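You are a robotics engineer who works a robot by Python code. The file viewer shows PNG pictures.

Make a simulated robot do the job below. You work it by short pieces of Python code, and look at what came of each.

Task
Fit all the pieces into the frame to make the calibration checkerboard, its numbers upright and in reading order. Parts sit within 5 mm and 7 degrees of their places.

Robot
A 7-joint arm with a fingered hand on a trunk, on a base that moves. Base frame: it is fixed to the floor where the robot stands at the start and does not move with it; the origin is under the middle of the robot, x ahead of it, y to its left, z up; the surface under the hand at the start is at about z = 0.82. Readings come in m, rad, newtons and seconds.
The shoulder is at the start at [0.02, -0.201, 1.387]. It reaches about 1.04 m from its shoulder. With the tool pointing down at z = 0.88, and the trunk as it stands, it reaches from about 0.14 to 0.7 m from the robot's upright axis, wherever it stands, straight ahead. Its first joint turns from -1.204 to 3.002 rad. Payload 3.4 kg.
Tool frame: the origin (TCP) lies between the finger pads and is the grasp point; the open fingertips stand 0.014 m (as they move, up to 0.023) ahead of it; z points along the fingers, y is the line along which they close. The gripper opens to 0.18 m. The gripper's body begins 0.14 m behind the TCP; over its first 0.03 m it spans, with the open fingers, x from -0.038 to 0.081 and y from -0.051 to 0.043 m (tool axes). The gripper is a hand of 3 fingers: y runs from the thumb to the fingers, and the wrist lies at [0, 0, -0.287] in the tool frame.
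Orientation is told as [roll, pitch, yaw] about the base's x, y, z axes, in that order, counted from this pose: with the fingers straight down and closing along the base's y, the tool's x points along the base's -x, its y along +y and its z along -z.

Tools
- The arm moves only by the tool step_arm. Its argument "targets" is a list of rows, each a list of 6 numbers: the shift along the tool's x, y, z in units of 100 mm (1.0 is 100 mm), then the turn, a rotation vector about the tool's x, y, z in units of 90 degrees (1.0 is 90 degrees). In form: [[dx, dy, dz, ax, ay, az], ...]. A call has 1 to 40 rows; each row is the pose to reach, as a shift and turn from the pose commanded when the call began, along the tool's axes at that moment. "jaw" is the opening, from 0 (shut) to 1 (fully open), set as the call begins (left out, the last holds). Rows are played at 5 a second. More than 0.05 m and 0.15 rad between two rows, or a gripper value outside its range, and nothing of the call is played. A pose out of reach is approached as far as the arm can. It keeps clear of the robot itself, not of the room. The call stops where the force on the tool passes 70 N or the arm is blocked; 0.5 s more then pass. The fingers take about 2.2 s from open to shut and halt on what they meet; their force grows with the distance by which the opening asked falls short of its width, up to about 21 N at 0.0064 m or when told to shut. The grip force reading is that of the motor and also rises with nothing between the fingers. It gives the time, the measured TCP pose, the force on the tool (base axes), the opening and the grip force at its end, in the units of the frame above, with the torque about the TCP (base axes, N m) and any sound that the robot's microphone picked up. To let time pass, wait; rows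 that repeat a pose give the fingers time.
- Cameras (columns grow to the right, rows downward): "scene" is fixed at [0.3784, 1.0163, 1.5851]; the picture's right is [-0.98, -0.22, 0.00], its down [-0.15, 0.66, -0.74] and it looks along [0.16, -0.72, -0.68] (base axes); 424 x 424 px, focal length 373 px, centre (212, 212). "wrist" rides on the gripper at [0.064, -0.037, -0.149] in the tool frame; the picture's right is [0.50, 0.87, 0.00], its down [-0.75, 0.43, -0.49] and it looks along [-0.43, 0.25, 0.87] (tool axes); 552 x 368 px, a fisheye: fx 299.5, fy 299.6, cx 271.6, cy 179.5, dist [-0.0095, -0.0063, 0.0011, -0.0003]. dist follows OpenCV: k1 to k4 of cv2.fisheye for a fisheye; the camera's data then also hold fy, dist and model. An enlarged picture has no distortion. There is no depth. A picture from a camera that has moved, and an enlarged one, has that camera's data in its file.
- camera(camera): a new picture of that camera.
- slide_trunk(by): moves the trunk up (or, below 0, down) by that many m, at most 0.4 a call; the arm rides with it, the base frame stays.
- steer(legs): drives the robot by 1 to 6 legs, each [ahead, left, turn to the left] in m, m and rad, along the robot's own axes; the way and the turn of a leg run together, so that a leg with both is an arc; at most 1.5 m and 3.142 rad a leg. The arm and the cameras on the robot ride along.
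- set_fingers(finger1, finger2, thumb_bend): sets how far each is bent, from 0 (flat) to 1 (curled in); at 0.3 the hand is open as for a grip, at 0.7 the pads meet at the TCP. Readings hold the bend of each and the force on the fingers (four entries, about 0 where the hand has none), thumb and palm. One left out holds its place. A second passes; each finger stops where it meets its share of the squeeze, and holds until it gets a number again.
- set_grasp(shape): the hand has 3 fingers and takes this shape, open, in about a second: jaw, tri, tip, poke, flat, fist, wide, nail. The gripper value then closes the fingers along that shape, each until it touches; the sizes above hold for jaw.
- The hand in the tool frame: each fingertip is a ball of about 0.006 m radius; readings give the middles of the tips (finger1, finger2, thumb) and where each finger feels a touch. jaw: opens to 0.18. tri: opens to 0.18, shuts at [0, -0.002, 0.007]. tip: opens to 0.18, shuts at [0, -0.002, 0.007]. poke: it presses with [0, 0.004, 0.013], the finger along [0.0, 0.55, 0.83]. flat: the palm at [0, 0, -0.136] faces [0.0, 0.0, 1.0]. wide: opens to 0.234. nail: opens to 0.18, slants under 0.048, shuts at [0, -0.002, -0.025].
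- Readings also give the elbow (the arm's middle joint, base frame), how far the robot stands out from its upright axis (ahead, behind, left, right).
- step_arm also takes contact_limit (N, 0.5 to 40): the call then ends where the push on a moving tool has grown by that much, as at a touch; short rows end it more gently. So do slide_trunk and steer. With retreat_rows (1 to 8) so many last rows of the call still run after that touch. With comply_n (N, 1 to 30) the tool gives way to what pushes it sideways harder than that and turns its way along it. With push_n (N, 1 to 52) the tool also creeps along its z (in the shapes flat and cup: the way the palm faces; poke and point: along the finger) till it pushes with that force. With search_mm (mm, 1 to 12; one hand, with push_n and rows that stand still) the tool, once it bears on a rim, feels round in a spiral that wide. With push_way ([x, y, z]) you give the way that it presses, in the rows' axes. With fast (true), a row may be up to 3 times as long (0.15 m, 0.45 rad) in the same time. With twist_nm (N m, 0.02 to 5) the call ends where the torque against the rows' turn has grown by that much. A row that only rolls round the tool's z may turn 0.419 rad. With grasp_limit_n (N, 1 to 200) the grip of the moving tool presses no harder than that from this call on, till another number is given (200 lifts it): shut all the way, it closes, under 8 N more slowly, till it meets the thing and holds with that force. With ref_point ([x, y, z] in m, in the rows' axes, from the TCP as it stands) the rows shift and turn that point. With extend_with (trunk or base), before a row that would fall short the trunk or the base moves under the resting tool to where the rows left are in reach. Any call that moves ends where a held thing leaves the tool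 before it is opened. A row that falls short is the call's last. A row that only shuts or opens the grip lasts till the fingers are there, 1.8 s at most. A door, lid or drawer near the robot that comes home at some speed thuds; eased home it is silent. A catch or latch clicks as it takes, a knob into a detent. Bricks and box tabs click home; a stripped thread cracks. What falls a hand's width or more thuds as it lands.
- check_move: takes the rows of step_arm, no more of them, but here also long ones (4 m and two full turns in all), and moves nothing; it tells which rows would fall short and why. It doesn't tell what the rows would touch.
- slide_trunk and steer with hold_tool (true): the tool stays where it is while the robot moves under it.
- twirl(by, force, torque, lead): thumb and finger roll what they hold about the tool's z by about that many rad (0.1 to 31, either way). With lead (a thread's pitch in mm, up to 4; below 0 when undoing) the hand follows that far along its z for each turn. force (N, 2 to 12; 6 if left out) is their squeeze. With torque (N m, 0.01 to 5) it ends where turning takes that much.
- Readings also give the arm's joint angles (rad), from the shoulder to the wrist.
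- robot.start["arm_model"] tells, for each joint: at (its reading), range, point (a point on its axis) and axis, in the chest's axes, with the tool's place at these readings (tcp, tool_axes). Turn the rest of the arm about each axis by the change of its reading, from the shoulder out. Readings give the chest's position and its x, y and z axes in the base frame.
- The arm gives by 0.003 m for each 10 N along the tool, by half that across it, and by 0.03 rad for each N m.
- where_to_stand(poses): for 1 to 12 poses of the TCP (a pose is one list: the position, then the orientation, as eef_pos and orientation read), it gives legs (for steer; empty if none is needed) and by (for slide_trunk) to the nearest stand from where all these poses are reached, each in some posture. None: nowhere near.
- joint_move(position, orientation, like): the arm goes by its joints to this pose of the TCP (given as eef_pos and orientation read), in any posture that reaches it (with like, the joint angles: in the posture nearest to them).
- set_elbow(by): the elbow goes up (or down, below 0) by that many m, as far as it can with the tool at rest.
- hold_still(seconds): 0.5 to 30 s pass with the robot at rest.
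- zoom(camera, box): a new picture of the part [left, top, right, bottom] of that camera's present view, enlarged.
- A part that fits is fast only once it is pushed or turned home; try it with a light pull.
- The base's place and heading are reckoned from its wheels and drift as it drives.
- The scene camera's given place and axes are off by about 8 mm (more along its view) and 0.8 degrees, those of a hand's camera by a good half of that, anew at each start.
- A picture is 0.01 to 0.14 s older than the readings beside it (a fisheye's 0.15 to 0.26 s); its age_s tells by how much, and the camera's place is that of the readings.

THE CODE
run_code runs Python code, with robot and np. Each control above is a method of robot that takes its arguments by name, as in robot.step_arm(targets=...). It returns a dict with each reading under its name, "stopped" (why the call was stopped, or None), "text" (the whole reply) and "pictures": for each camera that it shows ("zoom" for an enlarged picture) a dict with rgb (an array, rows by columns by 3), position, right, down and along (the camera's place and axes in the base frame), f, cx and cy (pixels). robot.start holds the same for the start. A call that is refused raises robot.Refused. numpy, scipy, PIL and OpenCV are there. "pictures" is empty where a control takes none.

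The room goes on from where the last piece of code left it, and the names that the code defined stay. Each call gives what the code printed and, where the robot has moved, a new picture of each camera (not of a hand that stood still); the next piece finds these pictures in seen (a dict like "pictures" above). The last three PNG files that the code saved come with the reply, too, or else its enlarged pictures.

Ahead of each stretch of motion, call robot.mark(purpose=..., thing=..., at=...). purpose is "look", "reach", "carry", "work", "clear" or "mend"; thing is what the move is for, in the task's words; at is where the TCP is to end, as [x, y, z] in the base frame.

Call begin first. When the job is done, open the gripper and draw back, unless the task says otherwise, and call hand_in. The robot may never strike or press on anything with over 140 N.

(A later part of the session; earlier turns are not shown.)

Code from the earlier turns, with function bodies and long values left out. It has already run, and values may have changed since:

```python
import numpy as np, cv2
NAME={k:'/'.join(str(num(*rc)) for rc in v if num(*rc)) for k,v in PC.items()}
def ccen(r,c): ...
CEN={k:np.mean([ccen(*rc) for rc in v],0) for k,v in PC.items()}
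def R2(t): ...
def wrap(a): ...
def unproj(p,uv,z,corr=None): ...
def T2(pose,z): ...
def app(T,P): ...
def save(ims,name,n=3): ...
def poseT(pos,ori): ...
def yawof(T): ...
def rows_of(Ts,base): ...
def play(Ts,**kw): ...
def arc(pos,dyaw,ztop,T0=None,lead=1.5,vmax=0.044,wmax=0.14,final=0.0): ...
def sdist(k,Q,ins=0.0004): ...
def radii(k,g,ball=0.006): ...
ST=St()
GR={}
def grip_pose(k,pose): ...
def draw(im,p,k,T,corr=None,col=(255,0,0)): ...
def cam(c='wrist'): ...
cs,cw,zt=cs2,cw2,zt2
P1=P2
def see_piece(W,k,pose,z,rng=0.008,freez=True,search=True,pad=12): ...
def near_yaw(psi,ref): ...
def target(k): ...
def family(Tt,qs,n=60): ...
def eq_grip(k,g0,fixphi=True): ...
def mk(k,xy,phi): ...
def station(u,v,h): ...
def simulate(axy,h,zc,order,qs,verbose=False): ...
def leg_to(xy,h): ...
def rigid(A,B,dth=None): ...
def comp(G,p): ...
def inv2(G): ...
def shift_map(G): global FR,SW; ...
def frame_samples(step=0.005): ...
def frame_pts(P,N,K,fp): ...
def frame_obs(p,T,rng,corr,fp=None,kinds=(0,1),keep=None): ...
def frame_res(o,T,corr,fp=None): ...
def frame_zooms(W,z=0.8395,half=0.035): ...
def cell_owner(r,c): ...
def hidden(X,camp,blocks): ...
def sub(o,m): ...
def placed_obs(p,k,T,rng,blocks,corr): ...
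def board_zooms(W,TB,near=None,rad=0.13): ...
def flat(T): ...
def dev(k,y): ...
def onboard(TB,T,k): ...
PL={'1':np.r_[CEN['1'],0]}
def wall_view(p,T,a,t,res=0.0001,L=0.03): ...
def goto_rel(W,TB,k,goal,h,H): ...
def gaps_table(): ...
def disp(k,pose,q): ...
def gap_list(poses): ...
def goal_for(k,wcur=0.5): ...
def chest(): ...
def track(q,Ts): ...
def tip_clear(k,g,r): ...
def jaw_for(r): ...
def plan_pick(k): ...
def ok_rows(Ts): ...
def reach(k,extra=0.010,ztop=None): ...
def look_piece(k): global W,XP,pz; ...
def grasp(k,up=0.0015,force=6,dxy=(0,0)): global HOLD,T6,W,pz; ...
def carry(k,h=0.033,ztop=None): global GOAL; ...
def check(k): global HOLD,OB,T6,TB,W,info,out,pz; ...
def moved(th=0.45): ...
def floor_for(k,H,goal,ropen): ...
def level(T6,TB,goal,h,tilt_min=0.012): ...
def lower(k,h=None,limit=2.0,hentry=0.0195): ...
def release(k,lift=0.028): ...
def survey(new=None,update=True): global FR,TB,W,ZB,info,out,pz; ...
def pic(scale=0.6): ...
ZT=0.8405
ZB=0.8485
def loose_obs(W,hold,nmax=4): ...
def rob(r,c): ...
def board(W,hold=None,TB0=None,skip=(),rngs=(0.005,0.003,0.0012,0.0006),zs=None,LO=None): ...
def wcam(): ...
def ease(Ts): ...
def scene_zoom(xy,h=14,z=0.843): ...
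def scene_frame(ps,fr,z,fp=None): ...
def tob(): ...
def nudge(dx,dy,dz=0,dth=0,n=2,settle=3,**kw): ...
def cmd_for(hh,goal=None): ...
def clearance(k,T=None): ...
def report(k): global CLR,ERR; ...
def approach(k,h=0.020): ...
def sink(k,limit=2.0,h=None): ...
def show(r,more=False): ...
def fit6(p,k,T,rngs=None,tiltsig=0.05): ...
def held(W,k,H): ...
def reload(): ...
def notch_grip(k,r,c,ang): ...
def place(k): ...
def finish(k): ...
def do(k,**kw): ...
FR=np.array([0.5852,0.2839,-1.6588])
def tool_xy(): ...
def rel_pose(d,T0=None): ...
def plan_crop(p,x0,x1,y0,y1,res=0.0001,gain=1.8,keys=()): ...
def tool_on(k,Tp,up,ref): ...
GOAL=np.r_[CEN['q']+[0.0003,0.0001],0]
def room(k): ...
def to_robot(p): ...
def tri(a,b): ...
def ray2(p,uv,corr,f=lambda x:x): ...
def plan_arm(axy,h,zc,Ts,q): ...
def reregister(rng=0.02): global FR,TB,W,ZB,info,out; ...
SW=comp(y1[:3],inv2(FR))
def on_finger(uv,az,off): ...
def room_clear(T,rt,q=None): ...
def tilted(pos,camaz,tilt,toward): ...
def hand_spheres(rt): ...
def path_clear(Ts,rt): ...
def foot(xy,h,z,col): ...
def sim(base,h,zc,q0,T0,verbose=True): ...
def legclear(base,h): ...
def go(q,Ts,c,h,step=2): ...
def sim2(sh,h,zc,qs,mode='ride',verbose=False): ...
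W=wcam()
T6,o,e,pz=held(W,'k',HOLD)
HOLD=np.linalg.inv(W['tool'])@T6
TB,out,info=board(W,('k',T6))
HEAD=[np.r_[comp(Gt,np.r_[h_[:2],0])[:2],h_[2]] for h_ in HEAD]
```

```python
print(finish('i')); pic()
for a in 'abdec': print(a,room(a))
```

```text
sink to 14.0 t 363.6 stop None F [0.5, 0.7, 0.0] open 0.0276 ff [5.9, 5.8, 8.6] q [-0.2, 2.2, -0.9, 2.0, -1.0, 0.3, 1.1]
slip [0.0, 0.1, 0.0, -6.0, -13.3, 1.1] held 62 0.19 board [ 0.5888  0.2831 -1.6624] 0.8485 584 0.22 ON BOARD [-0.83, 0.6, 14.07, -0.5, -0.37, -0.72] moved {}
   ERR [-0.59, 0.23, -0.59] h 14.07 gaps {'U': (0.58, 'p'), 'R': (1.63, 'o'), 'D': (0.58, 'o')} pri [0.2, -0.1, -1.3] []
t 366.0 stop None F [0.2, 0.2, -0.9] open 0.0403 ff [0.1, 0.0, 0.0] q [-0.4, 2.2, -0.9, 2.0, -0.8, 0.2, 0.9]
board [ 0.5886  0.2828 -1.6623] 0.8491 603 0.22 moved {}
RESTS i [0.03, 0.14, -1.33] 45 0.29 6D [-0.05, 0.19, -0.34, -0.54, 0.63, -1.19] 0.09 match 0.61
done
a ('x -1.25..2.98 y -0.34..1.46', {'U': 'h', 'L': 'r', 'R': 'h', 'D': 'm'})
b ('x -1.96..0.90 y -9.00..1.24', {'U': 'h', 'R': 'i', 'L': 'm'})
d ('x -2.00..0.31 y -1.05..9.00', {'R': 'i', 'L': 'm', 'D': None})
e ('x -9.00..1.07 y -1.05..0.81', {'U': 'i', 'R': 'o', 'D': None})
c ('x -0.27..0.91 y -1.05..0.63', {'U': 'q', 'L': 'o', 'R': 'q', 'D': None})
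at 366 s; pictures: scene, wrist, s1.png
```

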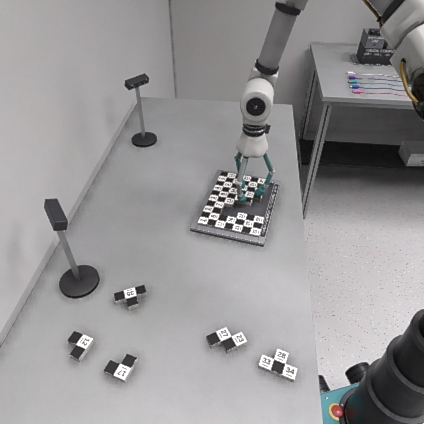

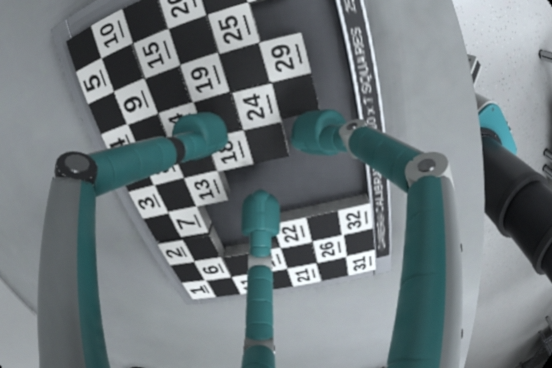

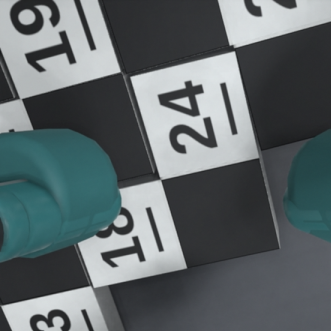

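```python
S=cam('scene'); z=robot.zoom(camera='scene',box=[20,180,160,320])['pictures']['zoom']; print(z['rgb'].shape)
save([cv2.resize(z['rgb'],None,fx=2,fy=2)],'s1.png'); Z2=z; print(SW)
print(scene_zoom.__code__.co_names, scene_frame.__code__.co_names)
```

```text
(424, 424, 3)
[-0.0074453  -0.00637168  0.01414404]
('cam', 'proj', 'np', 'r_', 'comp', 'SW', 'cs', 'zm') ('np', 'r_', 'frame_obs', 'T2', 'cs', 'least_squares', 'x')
at 366 s; pictures: s1.png
```

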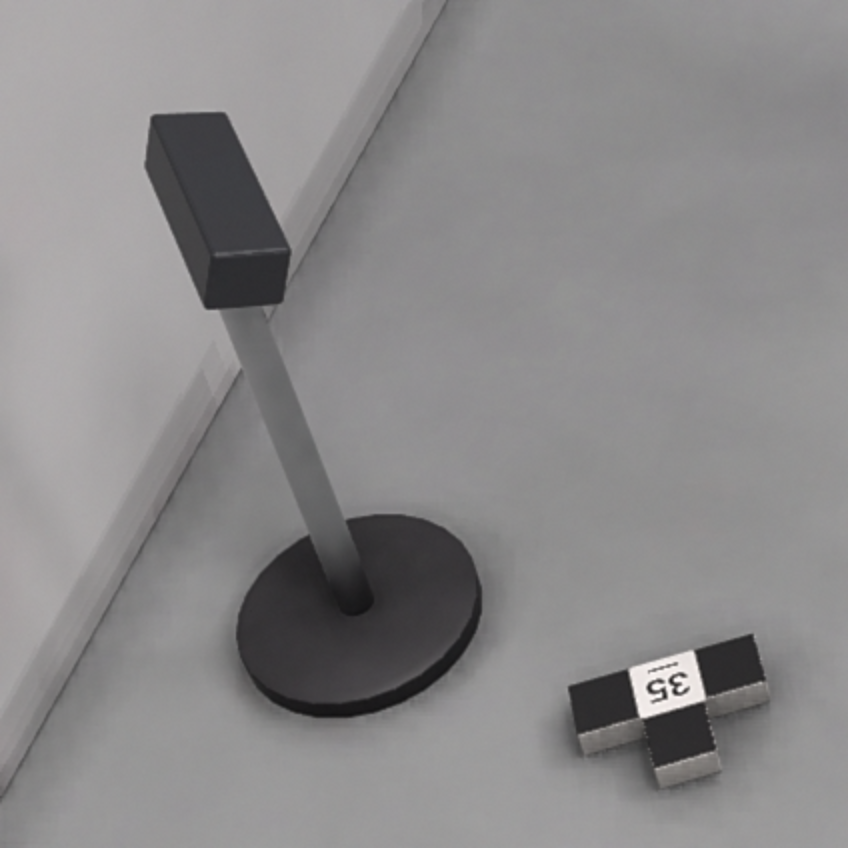

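```python
WS=inv2(SW)
def s2w(P): P=np.array(P,float); return np.c_[P[:,:2]@R2(WS[2]).T+WS[:2],P[:,2]]
b=unproj(Z2,np.array([[356,601]])/2.,0.832,cs); print('post foot',s2w(b).round(3))
top=np.array([[152,116],[226,113],[290,249],[214,254]])/2.
for zz in(1.05,1.06,1.07,1.08):
    P=unproj(Z2,top,zz,cs); print(zz,s2w(P).mean(0).round(3))
zz=min(np.arange(1.0,1.12,0.002),key=lambda z_:np.linalg.norm(unproj(Z2,top,z_,cs).mean(0)[:2]-b[0,:2])); Ptop=s2w(unproj(Z2,top,zz,cs)); print(zz,Ptop.round(3))
print('check c',s2w(unproj(Z2,np.array([[668,683]])/2.,ZT,cs)).round(4),app(T2(P1['c'],ZT),[ccen(6,8)-CEN['c']]).round(4))
e1=(Ptop[0]+Ptop[1])/2; e2=(Ptop[2]+Ptop[3])/2
HEAD1=HEAD[:6]; HEAD2=[e1+(e2-e1)*s-[0,0,0.013] for s in np.linspace(0.08,0.92,6)]+[np.r_[s2w(b)[0,:2],z_] for z_ in(0.84,0.88,0.92,0.96,1.0)]
HEAD=HEAD1+HEAD2
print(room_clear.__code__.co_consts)
for k in 'ac':
    xa,pa=grip_pose(k,P1[k]); xb,pb=grip_pose(k,target(k)); y=yawof(ST.cmd); d0=wrap(pb-pa); print(k,xa.round(3),np.degrees(d0))
    for n in(0,-1,1):
        dy=near_yaw(pa,y)-y+n*2*np.pi/3; A=arc([*xa,ZT+0.002],dy,ZT+0.055); q,m1=track(np.array(ST.r['joint angles']),A)
        print(' ',round(np.degrees(dy)),'cam az',round(np.degrees(y+dy)+210)%360,q.round(1).tolist(),m1.round(2).tolist(),path_clear(A,0.034),robot.check_move(targets=rows_of(A,ST.cmd))['text'][:200])
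```

```text
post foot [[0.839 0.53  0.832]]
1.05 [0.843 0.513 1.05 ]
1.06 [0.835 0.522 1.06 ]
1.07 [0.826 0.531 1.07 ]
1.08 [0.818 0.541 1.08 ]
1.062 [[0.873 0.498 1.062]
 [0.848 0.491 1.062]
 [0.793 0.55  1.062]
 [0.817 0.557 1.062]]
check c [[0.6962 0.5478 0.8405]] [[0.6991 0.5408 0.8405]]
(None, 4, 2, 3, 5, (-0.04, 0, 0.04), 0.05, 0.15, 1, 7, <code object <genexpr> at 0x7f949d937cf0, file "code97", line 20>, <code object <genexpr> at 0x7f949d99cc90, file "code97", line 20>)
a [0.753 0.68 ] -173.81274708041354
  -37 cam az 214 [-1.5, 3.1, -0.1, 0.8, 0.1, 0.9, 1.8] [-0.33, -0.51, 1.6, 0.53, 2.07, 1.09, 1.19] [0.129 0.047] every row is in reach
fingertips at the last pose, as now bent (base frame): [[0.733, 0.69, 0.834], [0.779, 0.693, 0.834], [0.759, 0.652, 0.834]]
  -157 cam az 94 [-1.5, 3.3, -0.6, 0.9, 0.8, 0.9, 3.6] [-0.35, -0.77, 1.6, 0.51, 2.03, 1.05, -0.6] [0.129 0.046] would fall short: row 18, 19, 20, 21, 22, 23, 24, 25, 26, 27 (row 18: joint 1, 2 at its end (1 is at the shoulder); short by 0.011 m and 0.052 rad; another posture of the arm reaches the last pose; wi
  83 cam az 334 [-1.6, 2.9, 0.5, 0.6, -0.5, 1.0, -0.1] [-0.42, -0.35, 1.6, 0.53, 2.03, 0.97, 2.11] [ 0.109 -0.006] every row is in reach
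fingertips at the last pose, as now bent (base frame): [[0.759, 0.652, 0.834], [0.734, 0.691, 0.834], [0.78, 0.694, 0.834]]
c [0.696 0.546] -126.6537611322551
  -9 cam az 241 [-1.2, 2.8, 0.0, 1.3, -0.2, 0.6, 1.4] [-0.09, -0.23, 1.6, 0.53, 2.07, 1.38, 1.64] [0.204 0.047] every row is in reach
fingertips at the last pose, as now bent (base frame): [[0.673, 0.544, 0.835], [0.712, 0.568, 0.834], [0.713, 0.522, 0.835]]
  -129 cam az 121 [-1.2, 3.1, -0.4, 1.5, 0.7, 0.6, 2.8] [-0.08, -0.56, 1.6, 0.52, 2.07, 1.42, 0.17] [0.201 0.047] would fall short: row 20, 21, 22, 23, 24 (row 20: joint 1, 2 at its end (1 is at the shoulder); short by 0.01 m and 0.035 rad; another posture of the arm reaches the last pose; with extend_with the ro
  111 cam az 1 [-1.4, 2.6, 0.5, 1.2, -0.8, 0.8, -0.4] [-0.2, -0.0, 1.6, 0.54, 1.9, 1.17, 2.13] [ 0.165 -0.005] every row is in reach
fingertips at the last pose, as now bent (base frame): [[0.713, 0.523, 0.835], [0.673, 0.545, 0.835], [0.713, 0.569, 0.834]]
at 366 s; pictures: scene, wrist
```

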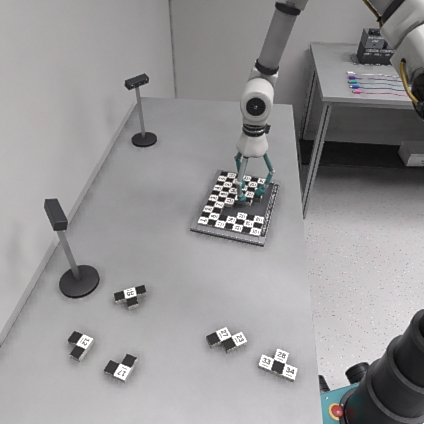

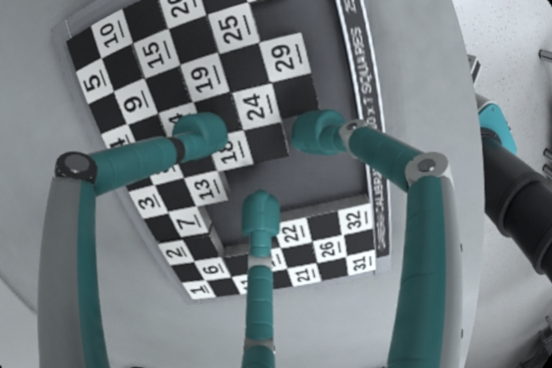

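```python
src='''
def bow(Ts,T0,off,peak=0.6):
    """bend a path sideways by off (base axes) at most, most at the share peak of the way"""
    p0=T0[:2,3]; p1=Ts[-1][:2,3].copy(); L=np.linalg.norm(p1-p0); ex=np.log(.5)/np.log(peak); out=[]
    for T in Ts:
        s=np.clip(np.linalg.norm(T[:2,3]-p0)/L,0,1); T=T.copy(); T[:2,3]+=np.array(off)*np.sin(np.pi*s**ex); out.append(T)
    return out
def hand_clear(Ts,rt): return np.round(np.min([room_clear(T,rt) for T in Ts],0),3)
def reach2(k,camaz,turn=None,off=(0,0),peak=0.65,extra=0.010,rpre=None,dry=False):
    xa,pa=grip_pose(k,P1[k]); xb,pb=grip_pose(k,target(k)); y=yawof(ST.cmd)
    dy=min([near_yaw(pa,y)-y+n*2*np.pi/3 for n in(0,-1,1)],key=lambda d:abs(wrap(y+d+np.radians(210-camaz))))
    d=wrap(pb-pa); d=d if turn is None else np.radians(turn)+wrap(d-np.radians(turn))
    rp=radii(k,GR[k]).max()+extra if rpre is None else rpre
    Ts=bow(arc([*xa,ZT+0.028],dy,max(ST.cmd[2,3],ZT+0.05),vmax=0.042),ST.cmd,off,peak); cl=hand_clear(Ts+[poseT([*xa,ZT],[0,0,y+dy])],rp)
    print('reach',NAME[k],'turn',round(np.degrees(dy)),'then',round(np.degrees(d)),'room',cl,'tip clear',round(tip_clear(k,GR[k],rp),4),len(Ts))
    ok_rows(ease(Ts))
    if dry or cl.min()<0.04: return False
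    ST.turn=d; ST.k=k; ST.rpre=rp
    robot.mark(purpose='reach',thing='piece '+NAME[k],at=[*map(float,xa),float(ZT+0.001)])
    r=play(ease(Ts),jaw=jaw_for(rp)); show(r); return (not r['stopped']) and look_piece(k)
def carry2(k,h=0.033,off=(0,0),peak=0.35,dry=False):
    global GOAL
    GOAL,mg=goal_for(k); print('goal',dev(k,GOAL),'least gap',round(mg,2))
    Td=T2(FR,ZB)@T2(GOAL,h)@np.linalg.inv(HOLD); dy=yawof(Td)-yawof(ST.cmd); dy=ST.turn+wrap(dy-ST.turn)
    Ts=bow(arc(Td[:3,3],dy,Td[2,3]+0.02,vmax=0.042),ST.cmd,off,peak); cl=hand_clear(Ts,0.025); print('room',cl,len(Ts)); ok_rows(ease(Ts))
    if dry or cl.min()<0.04: return False
    robot.mark(purpose='carry',thing='piece '+NAME[k],at=[*map(float,Td[:3,3]-[0,0,h-0.014])])
    r=play(ease(Ts)); show(r); return check(k)
'''
open('lib20.py','w').write(src); exec(src)
HEAD=HEAD1+HEAD2
for off in ((0,0),(-0.02,0.01),(-0.03,0.015)):
    try: reach2('a',214,186,off=off,peak=0.72,dry=True)
    except RuntimeError as e: print(off,str(e)[:400])
```

```text
reach 12 turn -37 then 186 room [0.129 0.046] tip clear 0.0309 20
reach 12 turn -37 then 186 room [0.129 0.063] tip clear 0.0309 20
reach 12 turn -37 then 186 room [0.129 0.068] tip clear 0.0309 20
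at 366 s; pictures: scene, wrist
```

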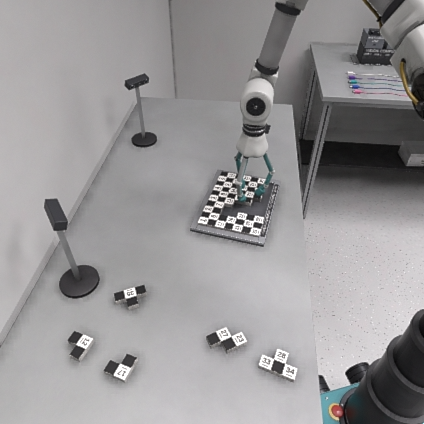

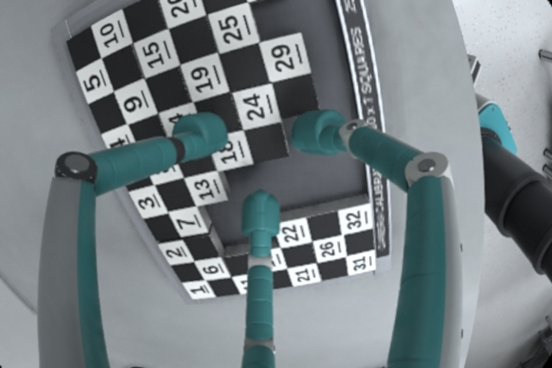

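```python
print(reach2('a',214,186,off=(-0.025,0.012),peak=0.72)); print(ST.r['elbow'],ST.r['chest position'],ST.r['eef_pos'],ST.r['orientation'],ST.cmd[:3,3]); pic()
```

```text
reach 12 turn -37 then 186 room [0.129 0.066] tip clear 0.0309 20
t 373.2 stop None F [0.2, 1.0, -0.3] open 0.0503 ff [0.1, 0.0, 0.0] q [1.2, 0.3, -0.9, 0.6, -2.2, 1.5, 2.1]
seen [-5.3 -1. ] 0.28 z 0.8422 68 0.37
True
[0.4877, 0.4441, 1.1958] [0.0277, 0.5505, 1.3222] [0.758, 0.6802, 0.8658] [-0.004, -0.002, 0.058] [0.75282106 0.67998243 0.8685    ]
at 373 s; pictures: scene, wrist, s1.png
```

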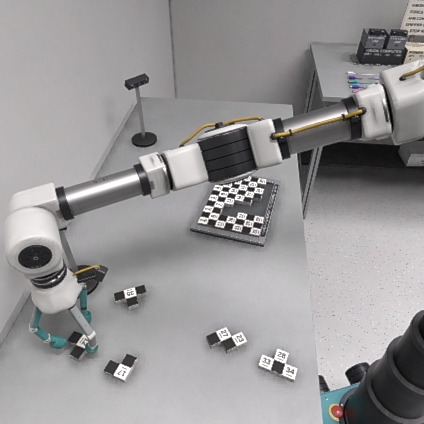

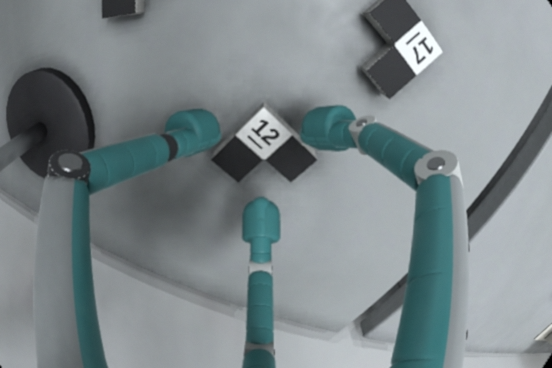

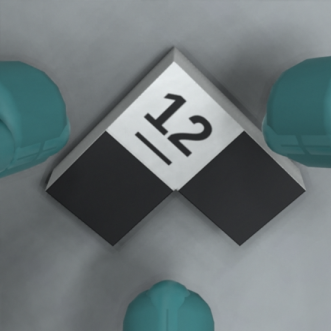

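```python
if look_piece('a'):
    P1['a']=XP[:3].copy(); print(grasp('a',up=0.0010)); print(ST.r['eef_pos'],ST.cmd[:3,3])
pic()
```

```text
seen [-5.3 -1. ] 0.28 z 0.8422 69 0.37
t 376.4 stop None F [-0.1, 0.1, 0.2] open 0.0274 ff [4.0, 5.0, 4.7] q [1.1, 0.3, -0.9, 0.6, -2.2, 1.5, 2.1]
grip off [-0.6 -1.8] top below TCP 1.4 tilt 0.5 65 0.17
True
[0.7518, 0.6779, 0.8419] [0.74756683 0.67891126 0.84319457]
at 376 s; pictures: scene, wrist, s1.png
```

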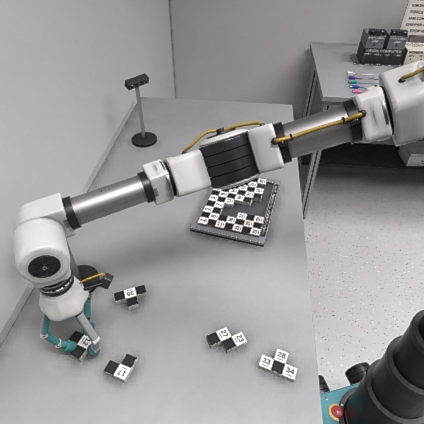

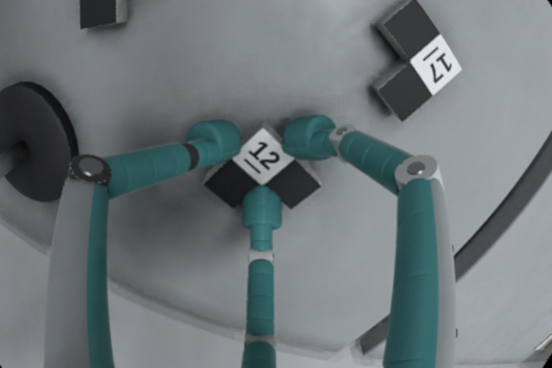

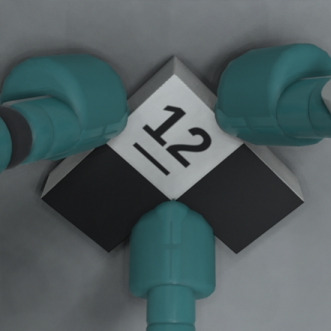

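```python
if carry2('a',off=(-0.03,0.015),peak=0.28):
    report('a')
pic()
```

```text
goal [-0.05  0.64 -0.5 ] least gap 0.5
room [0.137 0.074] 29
t 383.6 stop None F [-0.4, -0.3, -0.7] open 0.0275 ff [5.4, 8.8, 6.2] q [0.6, 1.7, -1.2, 1.9, -1.6, 1.0, -1.1]
slip [0.3, -0.7, -0.0, 13.0, 5.1, -21.7] held 64 0.12 board [ 0.5913  0.2852 -1.6625] 0.8479 545 0.25 ON BOARD [2.06, -1.33, 34.95, 0.21, 0.06, -2.26] moved {}
   ERR [2.11, -1.97, -1.76] h 34.95 gaps {'U': (2.22, 'f'), 'L': (2.19, 'r'), 'R': (0.37, 'h'), 'D': (-1.04, 'm')} pri [-0.2, 0.0, -0.3] []
at 384 s; pictures: scene, wrist, s1.png
```

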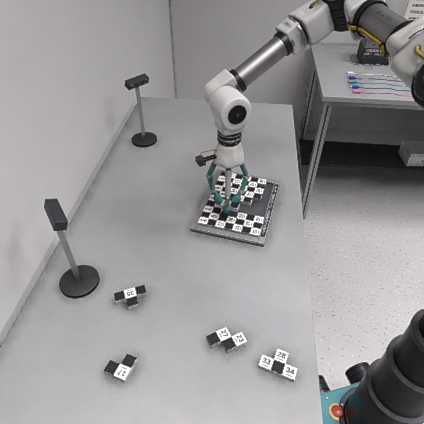

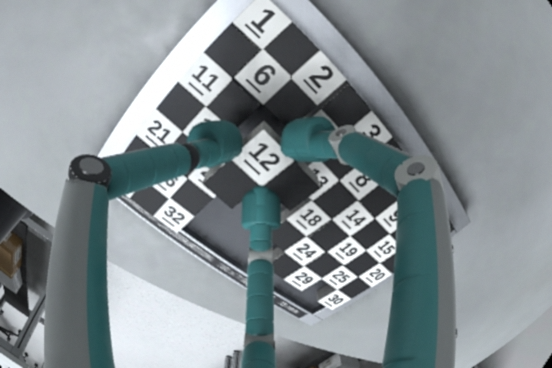

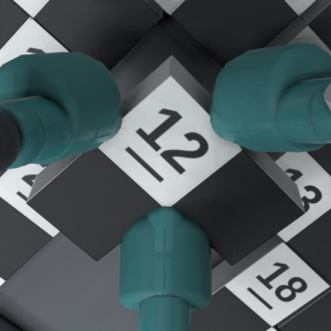

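```python
GOAL[0]-=0.0003; GOAL[2]=np.radians(-0.2)
print(approach('a')); print(align('a')); pic()
```

```text
t 384.8 stop None F [0.5, 0.3, -0.1] open 0.0275 ff [5.5, 8.8, 6.1] q [0.6, 1.7, -1.2, 1.8, -1.6, 1.0, -1.2]
slip [0.0, 0.0, 0.0, 1.5, -0.2, 0.7] held 58 0.11 board [ 0.5923  0.285  -1.6643] 0.848 565 0.22 ON BOARD [-0.33, -0.22, 19.97, 0.11, -0.0, -0.12] moved {}
   ERR [0.02, -0.86, 0.08] h 19.97 gaps {'U': (1.72, 'h'), 'L': (0.86, 'r'), 'R': (3.32, 'h'), 'D': (0.16, 'm')} pri [-0.5, 1.1, -0.5] []
False
t 385.7 stop None F [0.3, 0.5, 0.0] open 0.0275 ff [5.4, 8.8, 6.2] q [0.6, 1.7, -1.2, 1.8, -1.6, 1.0, -1.2]
slip [0.0, -0.0, -0.1, -0.6, 0.9, -0.3] held 58 0.12 board [ 0.5917  0.2849 -1.6619] 0.8489 560 0.28 ON BOARD [-0.61, 1.05, 18.98, 0.13, 0.04, -0.14] moved {}
   ERR [-0.26, 0.41, 0.06] h 18.98 gaps {'U': (0.45, 'h'), 'L': (0.56, 'r'), 'R': (3.61, 'h'), 'D': (1.44, 'm')} pri [-0.3, 0.2, -0.9] []
True
at 386 s; pictures: scene, wrist, s1.png
```

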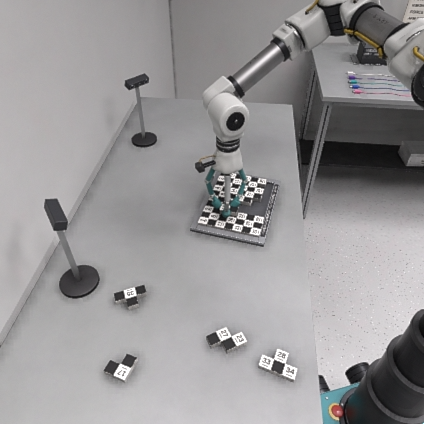

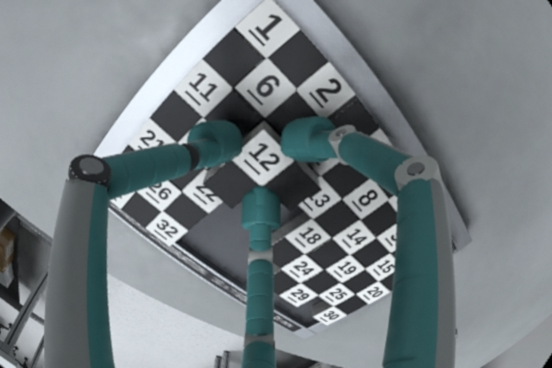

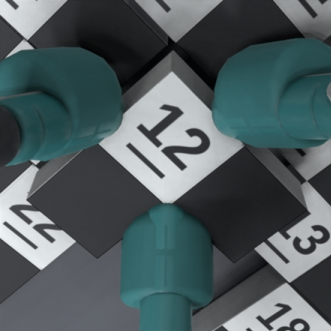

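```python
print(finish('a')); pic()
for a in 'bdec': print(a,room(a))
```

```text
sink to 11.8 t 387.1 stop None F [0.9, 0.0, 0.1] open 0.0275 ff [5.4, 8.9, 6.0] q [0.3, 1.7, -0.9, 1.8, -1.6, 1.0, -1.2]
slip [0.0, -0.0, -0.0, 0.4, 0.6, -0.3] held 60 0.12 board [ 0.5914  0.2851 -1.6619] 0.8486 574 0.26 ON BOARD [-0.42, 1.35, 12.18, 0.16, 0.06, -0.13] moved {}
   ERR [-0.07, 0.71, 0.07] h 12.18 gaps {'U': (0.15, 'h'), 'L': (0.76, 'r'), 'R': (3.42, 'h'), 'D': (1.74, 'm')} pri [-0.2, 0.8, -1.0] []
t 389.6 stop None F [-0.3, 0.2, 0.2] open 0.0406 ff [0.0, 0.0, 0.1] q [0.3, 1.8, -0.9, 1.9, -1.5, 1.0, -1.2]
board [ 0.5911  0.2856 -1.6606] 0.8498 572 0.27 moved {}
RESTS a [0.96, -0.06, 0.46] 36 0.35 6D [1.51, -0.61, -1.56, -0.57, -0.37, 0.43] 0.11 match 0.67
release check
b ('x 0.45..0.90 y -9.00..0.73', {'U': 'a', 'L': 'a', 'R': 'i'})
d ('x -2.01..0.31 y -1.05..9.00', {'R': 'i', 'L': 'm', 'D': None})
e ('x -9.00..1.07 y -1.05..0.81', {'U': 'i', 'R': 'o', 'D': None})
c ('x -0.27..0.91 y -1.05..0.63', {'U': 'q', 'L': 'o', 'R': 'q', 'D': None})
at 390 s; pictures: scene, wrist, s1.png
```

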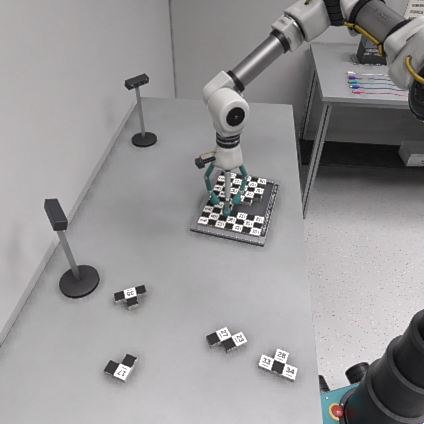

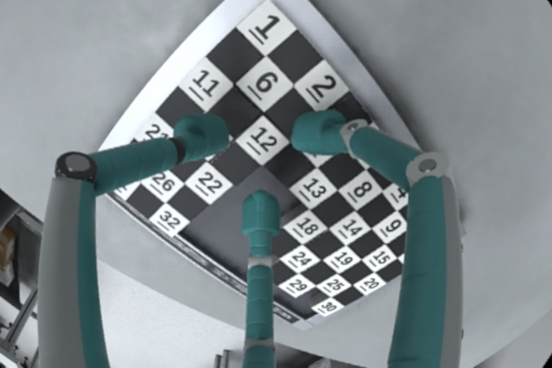

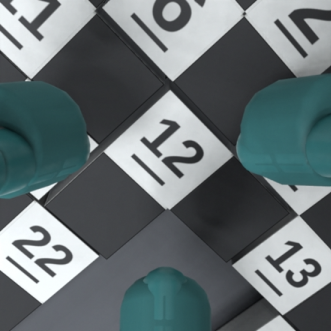

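```python
print(np.degrees(thumb_dir()))
r=dip((0.099,-0.099),0.,'piece '+NAME['a'])
if not r['stopped'] and abs(r['ft_force'][2])<2:
    shove((-12,11),'piece '+NAME['a'],limit=3.0)
    peek(['a','h','i'])
    for a in 'bd': print(a,room(a))
    save([plan_view()],'s1.png')
```

```text
-162.73439611452503
t 391.6 stop None F [0.1, 0.2, -0.8] open 0.0024 ff [0.1, 0.0, 0.0] q [0.3, 1.8, -1.0, 1.9, -1.5, 0.8, -1.2]
t 393.5 stop stopped in row 6: the force on the tool changed by as much as was asked; the commanded pose now lies on the row's line, as far along as the tool got F [-0.7, -0.9, 2.9] open 0.0027 ff [1.7, 0.1, 1.8] q [0.3, 1.8, -1.0, 1.9, -1.5, 0.8, -1.2]
went [-9.7  9.3  0.1] F board [ 1.  -0.6  2.9]
tool [ 88.3 -88.9   4.9] board [ 0.5903  0.2846 -1.661 ] 0.29
   a [-1.2, 1.72, -0.06] 9 9 0.02
   h [2.33, 1.18, -0.57] 9 8 0.02
   i [0.07, 0.12, -1.18] 21 13 0.13
   others {}
b ('x -1.96..0.92 y -9.00..1.72', {'U': 'h', 'L': 'a', 'R': 'i'})
d ('x -2.01..0.41 y -1.05..9.00', {'R': 'i', 'L': 'm', 'D': None})
at 393 s; pictures: scene, wrist, s1.png
```

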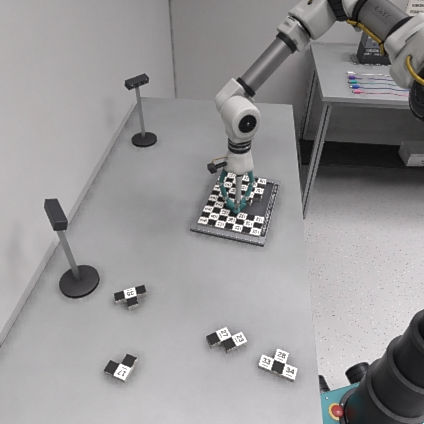

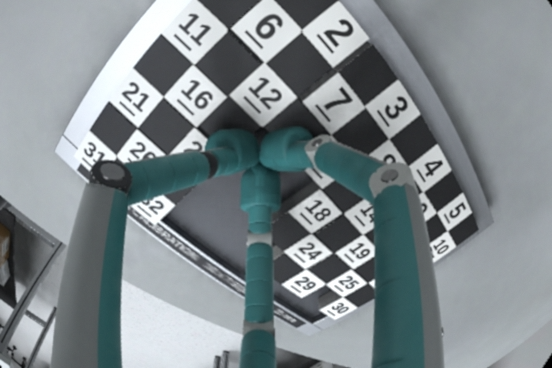

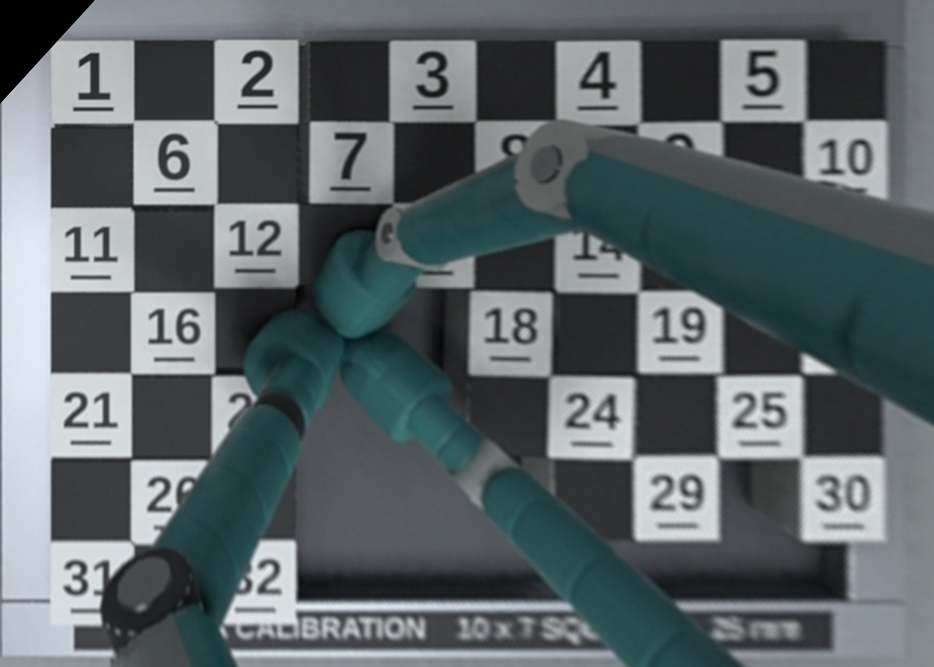

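```python
def lift_out(back,thing,toward):
    d=np.array(toward)-ST.cmd[:2,3]; d/=np.linalg.norm(d)
    T1=ST.cmd.copy(); T1[:3,3]+=TB[:3,:3]@np.array([back[0]*1e-3,back[1]*1e-3,0.007]); T2_=T1.copy(); T2_[:3,3]+=np.r_[d*0.002,0.014]
    robot.mark(purpose='clear',thing=thing,at=[*map(float,T2_[:3,3])]); r=play([T1,T2_]); show(r)
lift_out((3,-3),'piece '+NAME['a'],P1['b'][:2])
xa,dy,d,m=plan_pick('b'); az=np.degrees(yawof(ST.cmd)+dy)+210; print(az,np.degrees(d),m.round(2))
if reach2('b',az,np.degrees(d)):
    P1['b']=XP[:3].copy(); print(grasp('b',up=0.0008))
pic()
```

```text
t 394.6 stop None F [-0.4, 0.3, -0.6] open 0.0022 ff [0.1, 0.1, 0.0] q [0.3, 1.9, -1.0, 1.9, -1.5, 0.8, -1.2]
4.3420783164779095 -84.55420635432567 [0.38 0.69 1.55 0.57 0.53 0.14 1.76]
reach 17 turn -38 then -85 room [0.199 0.096] tip clear 0.1045 19
t 399.2 stop None F [0.9, 0.3, 0.4] open 0.0481 ff [0.0, 0.0, 0.0] q [1.0, 0.4, -0.8, 1.1, -2.3, 1.7, -0.2]
seen [-2.3 -1.5] 0.05 z 0.841 65 0.19
t 402.0 stop None F [-0.5, 1.0, 0.0] open 0.0267 ff [6.6, 6.2, 7.2] q [1.0, 0.4, -0.9, 1.1, -2.3, 1.6, -0.2]
grip off [-1.1  1.8] top below TCP -0.4 tilt 1.1 55 0.06
True
at 402 s; pictures: scene, wrist, s1.png
```

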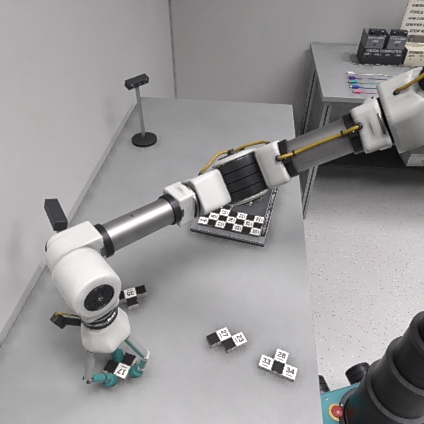

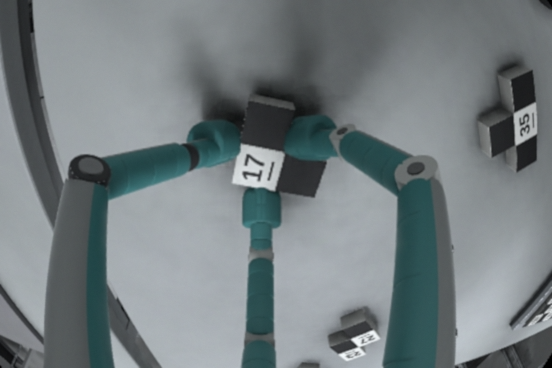

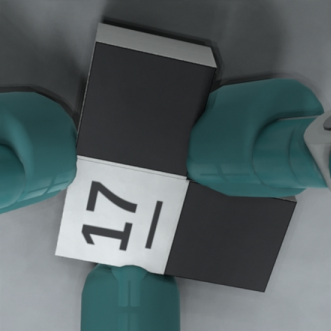

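```python
for a in 'cd':
    x,o,e,p=see_piece(W,a,P1[a],ZT,rng=0.012); print(a,((x[:2]-P1[a][:2])*1e3).round(1),np.degrees(wrap(x[2]-P1[a][2])).round(1),x[3].round(4),len(o['P']),round(e,2))
if carry2('b'):
    report('b'); approach('b'); print(align('b'))
pic()
```

```text
c [-2.7 -1.6] 0.0 0.841 91 0.19
d [-2.9 -1.5] 0.2 0.841 84 0.2
goal [-0.6   0.73 -0.59] least gap 0.49
room [0.202 0.086] 19
t 406.5 stop None F [-0.5, -0.4, 0.2] open 0.0278 ff [5.8, 3.4, 5.3] q [0.1, 1.9, -0.9, 1.9, -1.4, 0.8, 1.0]
slip [0.8, 0.7, -0.4, -6.7, 20.4, 4.5] held 51 0.1 board [ 0.5887  0.2819 -1.6611] 0.8478 459 0.29 ON BOARD [-2.79, 3.12, 34.57, 0.34, 0.56, -0.83] moved {}
   ERR [-2.19, 2.39, -0.24] h 34.57 gaps {'U': (-1.16, 'h'), 'L': (-1.32, 'm'), 'R': (3.89, 'i')} pri [0.4, -0.8, -0.8] []
t 407.8 stop None F [-0.2, 0.0, -0.6] open 0.0278 ff [5.9, 3.3, 5.3] q [0.1, 1.9, -0.9, 1.9, -1.4, 0.8, 1.0]
slip [-0.0, 0.0, 0.0, -2.8, 1.3, 1.3] held 47 0.13 board [ 0.5881  0.282  -1.6621] 0.8487 471 0.3 ON BOARD [-0.5, 1.42, 19.09, 0.56, 0.87, -0.25] moved {}
   ERR [0.1, 0.69, 0.34] h 19.09 gaps {'U': (0.31, 'h'), 'L': (1.2, 'm'), 'R': (1.62, 'i')} pri [0.1, -0.1, -0.5] []
True
at 408 s; pictures: scene, wrist, s1.png
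```

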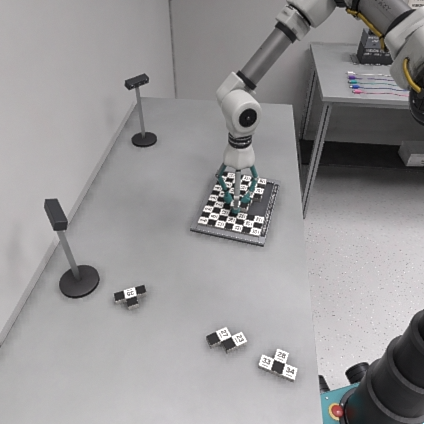

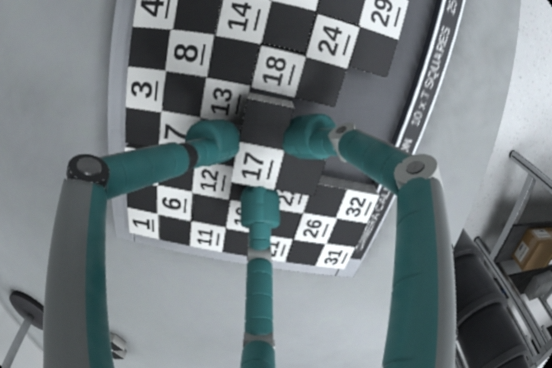

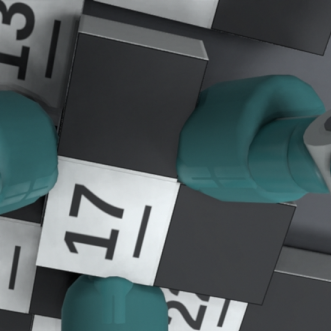

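```python
print(finish('b')); pic()
for a in 'dec': print(a,room(a))
```

```text
sink to 13.1 t 408.9 stop None F [-0.8, 1.2, -0.4] open 0.0282 ff [6.7, 3.0, 5.9] q [0.1, 1.9, -0.8, 1.9, -1.4, 0.7, 1.0]
slip [-0.3, 0.3, 0.5, -39.8, -10.6, 7.6] held 56 0.34 board [ 0.5886  0.2821 -1.6613] 0.848 477 0.28 ON BOARD [-0.63, 1.14, 14.27, -1.77, 0.21, 0.2] moved {}
   ERR [-0.03, 0.41, 0.79] h 14.27 gaps {'U': (0.86, 'h'), 'L': (1.21, 'a'), 'R': (1.59, 'i')} pri [0.3, -0.5, -0.7] []
t 411.5 stop None F [0.7, -0.4, 0.8] open 0.0409 ff [0.1, 0.0, 0.0] q [0.1, 2.0, -0.9, 1.9, -1.4, 0.7, 0.9]
board [ 0.589   0.2821 -1.6607] 0.8494 477 0.33 moved {'i': [0.66, 0.19, -1.33]}
RESTS b [-1.04, 2.02, -0.37] 28 0.05 6D [-1.12, 1.99, -0.24, -0.17, -0.26, -0.33] 0.05 match 0.61
done
d ('x -1.82..0.83 y -1.05..2.58', {'U': 'b', 'L': 'b', 'R': 'i', 'D': None})
e ('x -9.00..1.04 y -1.05..0.83', {'U': 'o', 'R': 'o', 'D': None})
c ('x -0.28..0.91 y -1.05..0.63', {'U': 'q', 'L': 'o', 'R': 'q', 'D': None})
at 412 s; pictures: scene, wrist, s1.png
```

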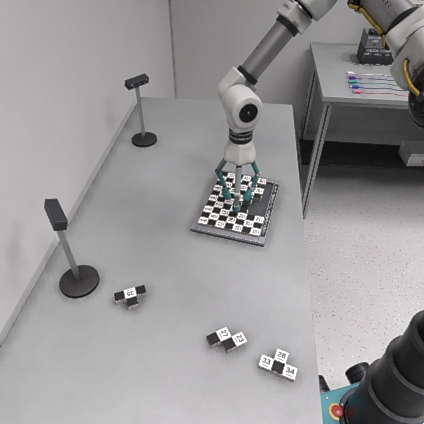

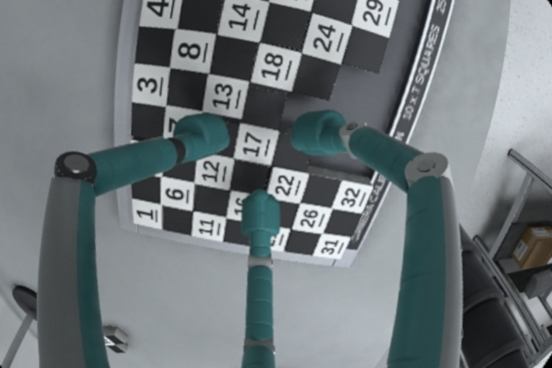

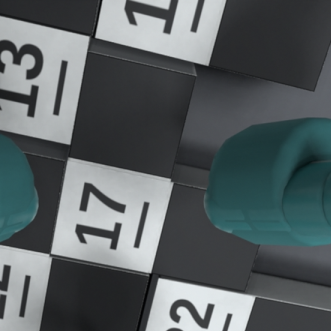

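```python
for a in 'cde': P1[a][:2]+=[-0.0027,-0.0015]
def grip_radii(k,g,r0):
    rs=np.arange(r0,0.004,-0.0001); o=[]
    for j in range(3):
        a=g[2]+j*2*np.pi/3; d=sdist(k,g[:2]+rs[:,None]*[np.cos(a),np.sin(a)]); o.append((round(rs[np.argmax(d<0.006)],4),round(d[0]-0.006,4)))
    return o
cands={'A':np.array([0.0126,0.0063,np.radians(147)]),'B':np.array([-0.0126,-0.0063,np.radians(327)])}
for n,g in cands.items():
    GR['d']=g; print(n,radii('d',g),grip_radii('d',g,0.032))
    xa,pa=grip_pose('d',P1['d']); xb,pb=grip_pose('d',target('d')); y=yawof(ST.cmd); d0=wrap(pb-pa)
    for m_ in(0,-1,1):
        dy=near_yaw(pa,y)-y+m_*2*np.pi/3; A=arc([*xa,ZT+0.002],dy,ZT+0.055); q,m1=track(np.array(ST.r['joint angles']),A); B=arc([*xb,ZB+0.02],d0,ZB+0.05,A[-1]); q2,m2=track(q,B)
        print('  ',round(np.degrees(dy)),round(np.degrees(d0)),'cam az',round(np.degrees(y+dy)+210)%360,q.round(1).tolist(),q2.round(1).tolist(),np.minimum(m1,m2).round(2).tolist(),round(tip_clear('d',g,0.032),3),robot.check_move(targets=rows_of(A,ST.cmd))['text'][:60].split('\n')[0])
```

```text
A [0.0217 0.0244 0.0202] [(np.float64(0.0217), np.float64(0.0056)), (np.float64(0.0244), np.float64(0.0053)), (np.float64(0.0202), np.float64(0.0105))]
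   57 138 cam az 334 [0.6, 0.6, -0.7, 1.9, -2.3, 1.9, 0.7] [0.3, 2.0, -1.1, 2.0, -1.4, 0.7, -2.5] [1.12, 0.55, 1.44, 0.32, 0.59, 0.05, 0.49] 0.024 every row is in reach
   -63 138 cam az 214 [0.4, 0.6, -0.6, 2.0, -2.4, 2.0, 2.7] [0.1, 2.0, -1.0, 2.0, -1.4, 0.6, -0.4] [1.09, 0.51, 1.51, 0.32, 0.48, -0.05, 0.27] 0.024 every row is in reach
   177 138 cam az 94 [0.7, 0.7, -0.9, 1.9, -2.2, 1.8, -1.3] [0.4, 1.9, -1.2, 2.0, -1.5, 0.7, -4.6] [1.12, 0.58, 1.35, 0.32, 0.67, 0.12, -1.59] 0.024 every row is in reach
B [0.0217 0.0244 0.0202] [(np.float64(0.0217), np.float64(0.0056)), (np.float64(0.0244), np.float64(0.0053)), (np.float64(0.0202), np.float64(0.0105))]
   -3 138 cam az 274 [0.5, 0.6, -0.6, 1.9, -2.3, 1.9, 1.7] [0.1, 2.0, -1.0, 2.0, -1.5, 0.7, -1.3] [1.11, 0.54, 1.55, 0.34, 0.56, 0.03, 1.31] 0.071 every row is in reach
   -123 138 cam az 154 [0.4, 0.5, -0.5, 1.9, -2.4, 2.0, 3.6] [0.0, 2.0, -0.9, 2.0, -1.5, 0.6, 0.8] [0.98, 0.5, 1.61, 0.34, 0.43, -0.09, -0.65] 0.071 would fall short: row 21, 22, 23 (row 21: joint 1, 2 at its 
   117 138 cam az 34 [0.6, 0.7, -0.8, 1.9, -2.2, 1.8, -0.4] [0.3, 1.9, -1.1, 2.0, -1.5, 0.7, -3.4] [1.11, 0.58, 1.46, 0.34, 0.65, 0.11, -0.42] 0.071 every row is in reach
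at 412 s; pictures: scene, wrist
```

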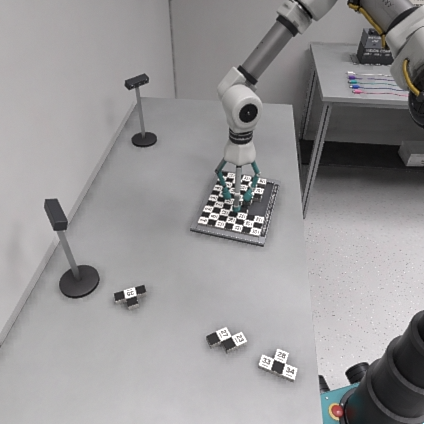

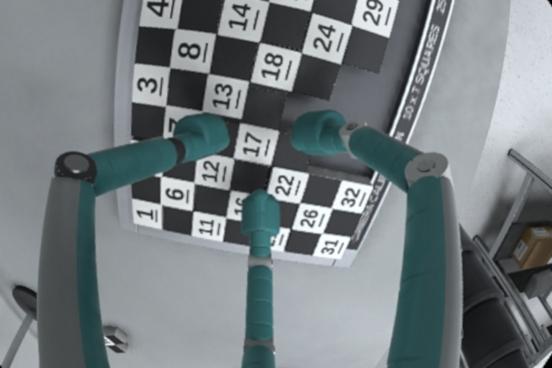

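```python
GR['d']=cands['B'].copy()
print(reach2('d',274,138,rpre=0.032)); P1['d']=XP[:3].copy()
im=draw(pz['rgb'].copy(),pz,'d',T2(XP,XP[3]),cw); save([im],'s1.png')
```

```text
reach 23/27 turn -3 then 138 room [0.42  0.263] tip clear 0.0707 16
t 415.4 stop None F [0.0, -0.3, -0.4] open 0.0525 ff [0.1, 0.0, 0.0] q [0.7, 0.7, -0.9, 1.9, -2.1, 1.8, 1.8]
seen [-1.  -0.5] 0.2 z 0.8397 75 0.25
True
at 415 s; pictures: scene, wrist, s1.png
```

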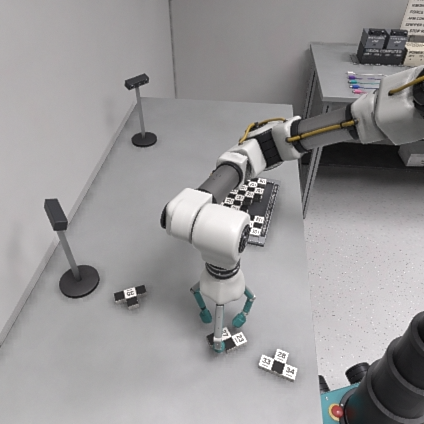

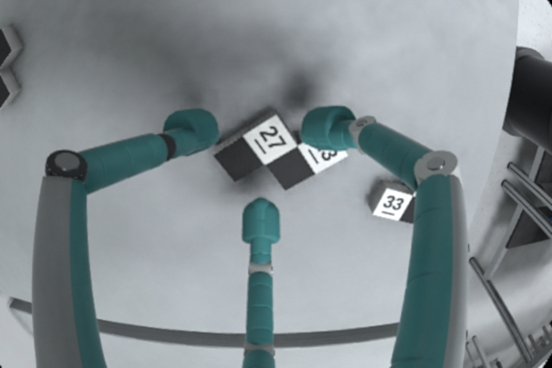

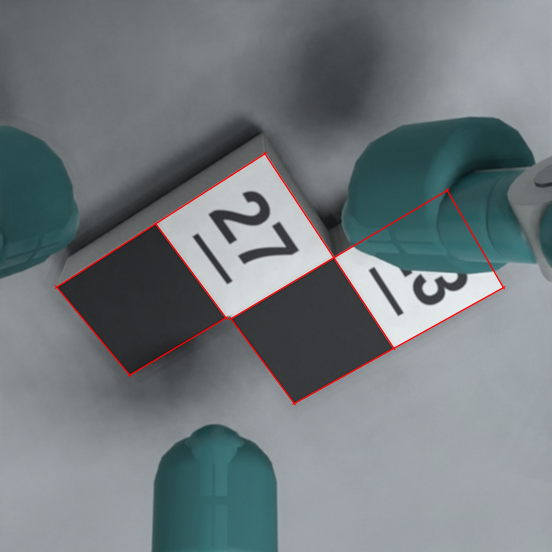

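```python
print(grasp('d',up=0.0008,dxy=(-0.0008,0)))
im=draw(pz['rgb'].copy(),pz,'d',T6,cw); save([im],'s1.png')
```

```text
t 418.6 stop None F [0.8, -0.7, 0.0] open 0.0282 ff [5.5, 5.8, 4.7] q [0.7, 0.7, -0.9, 1.9, -2.2, 1.7, 1.8]
grip off [-0.6  0.9] top below TCP -0.3 tilt 0.3 78 0.09
True
at 419 s; pictures: scene, wrist, s1.png
```

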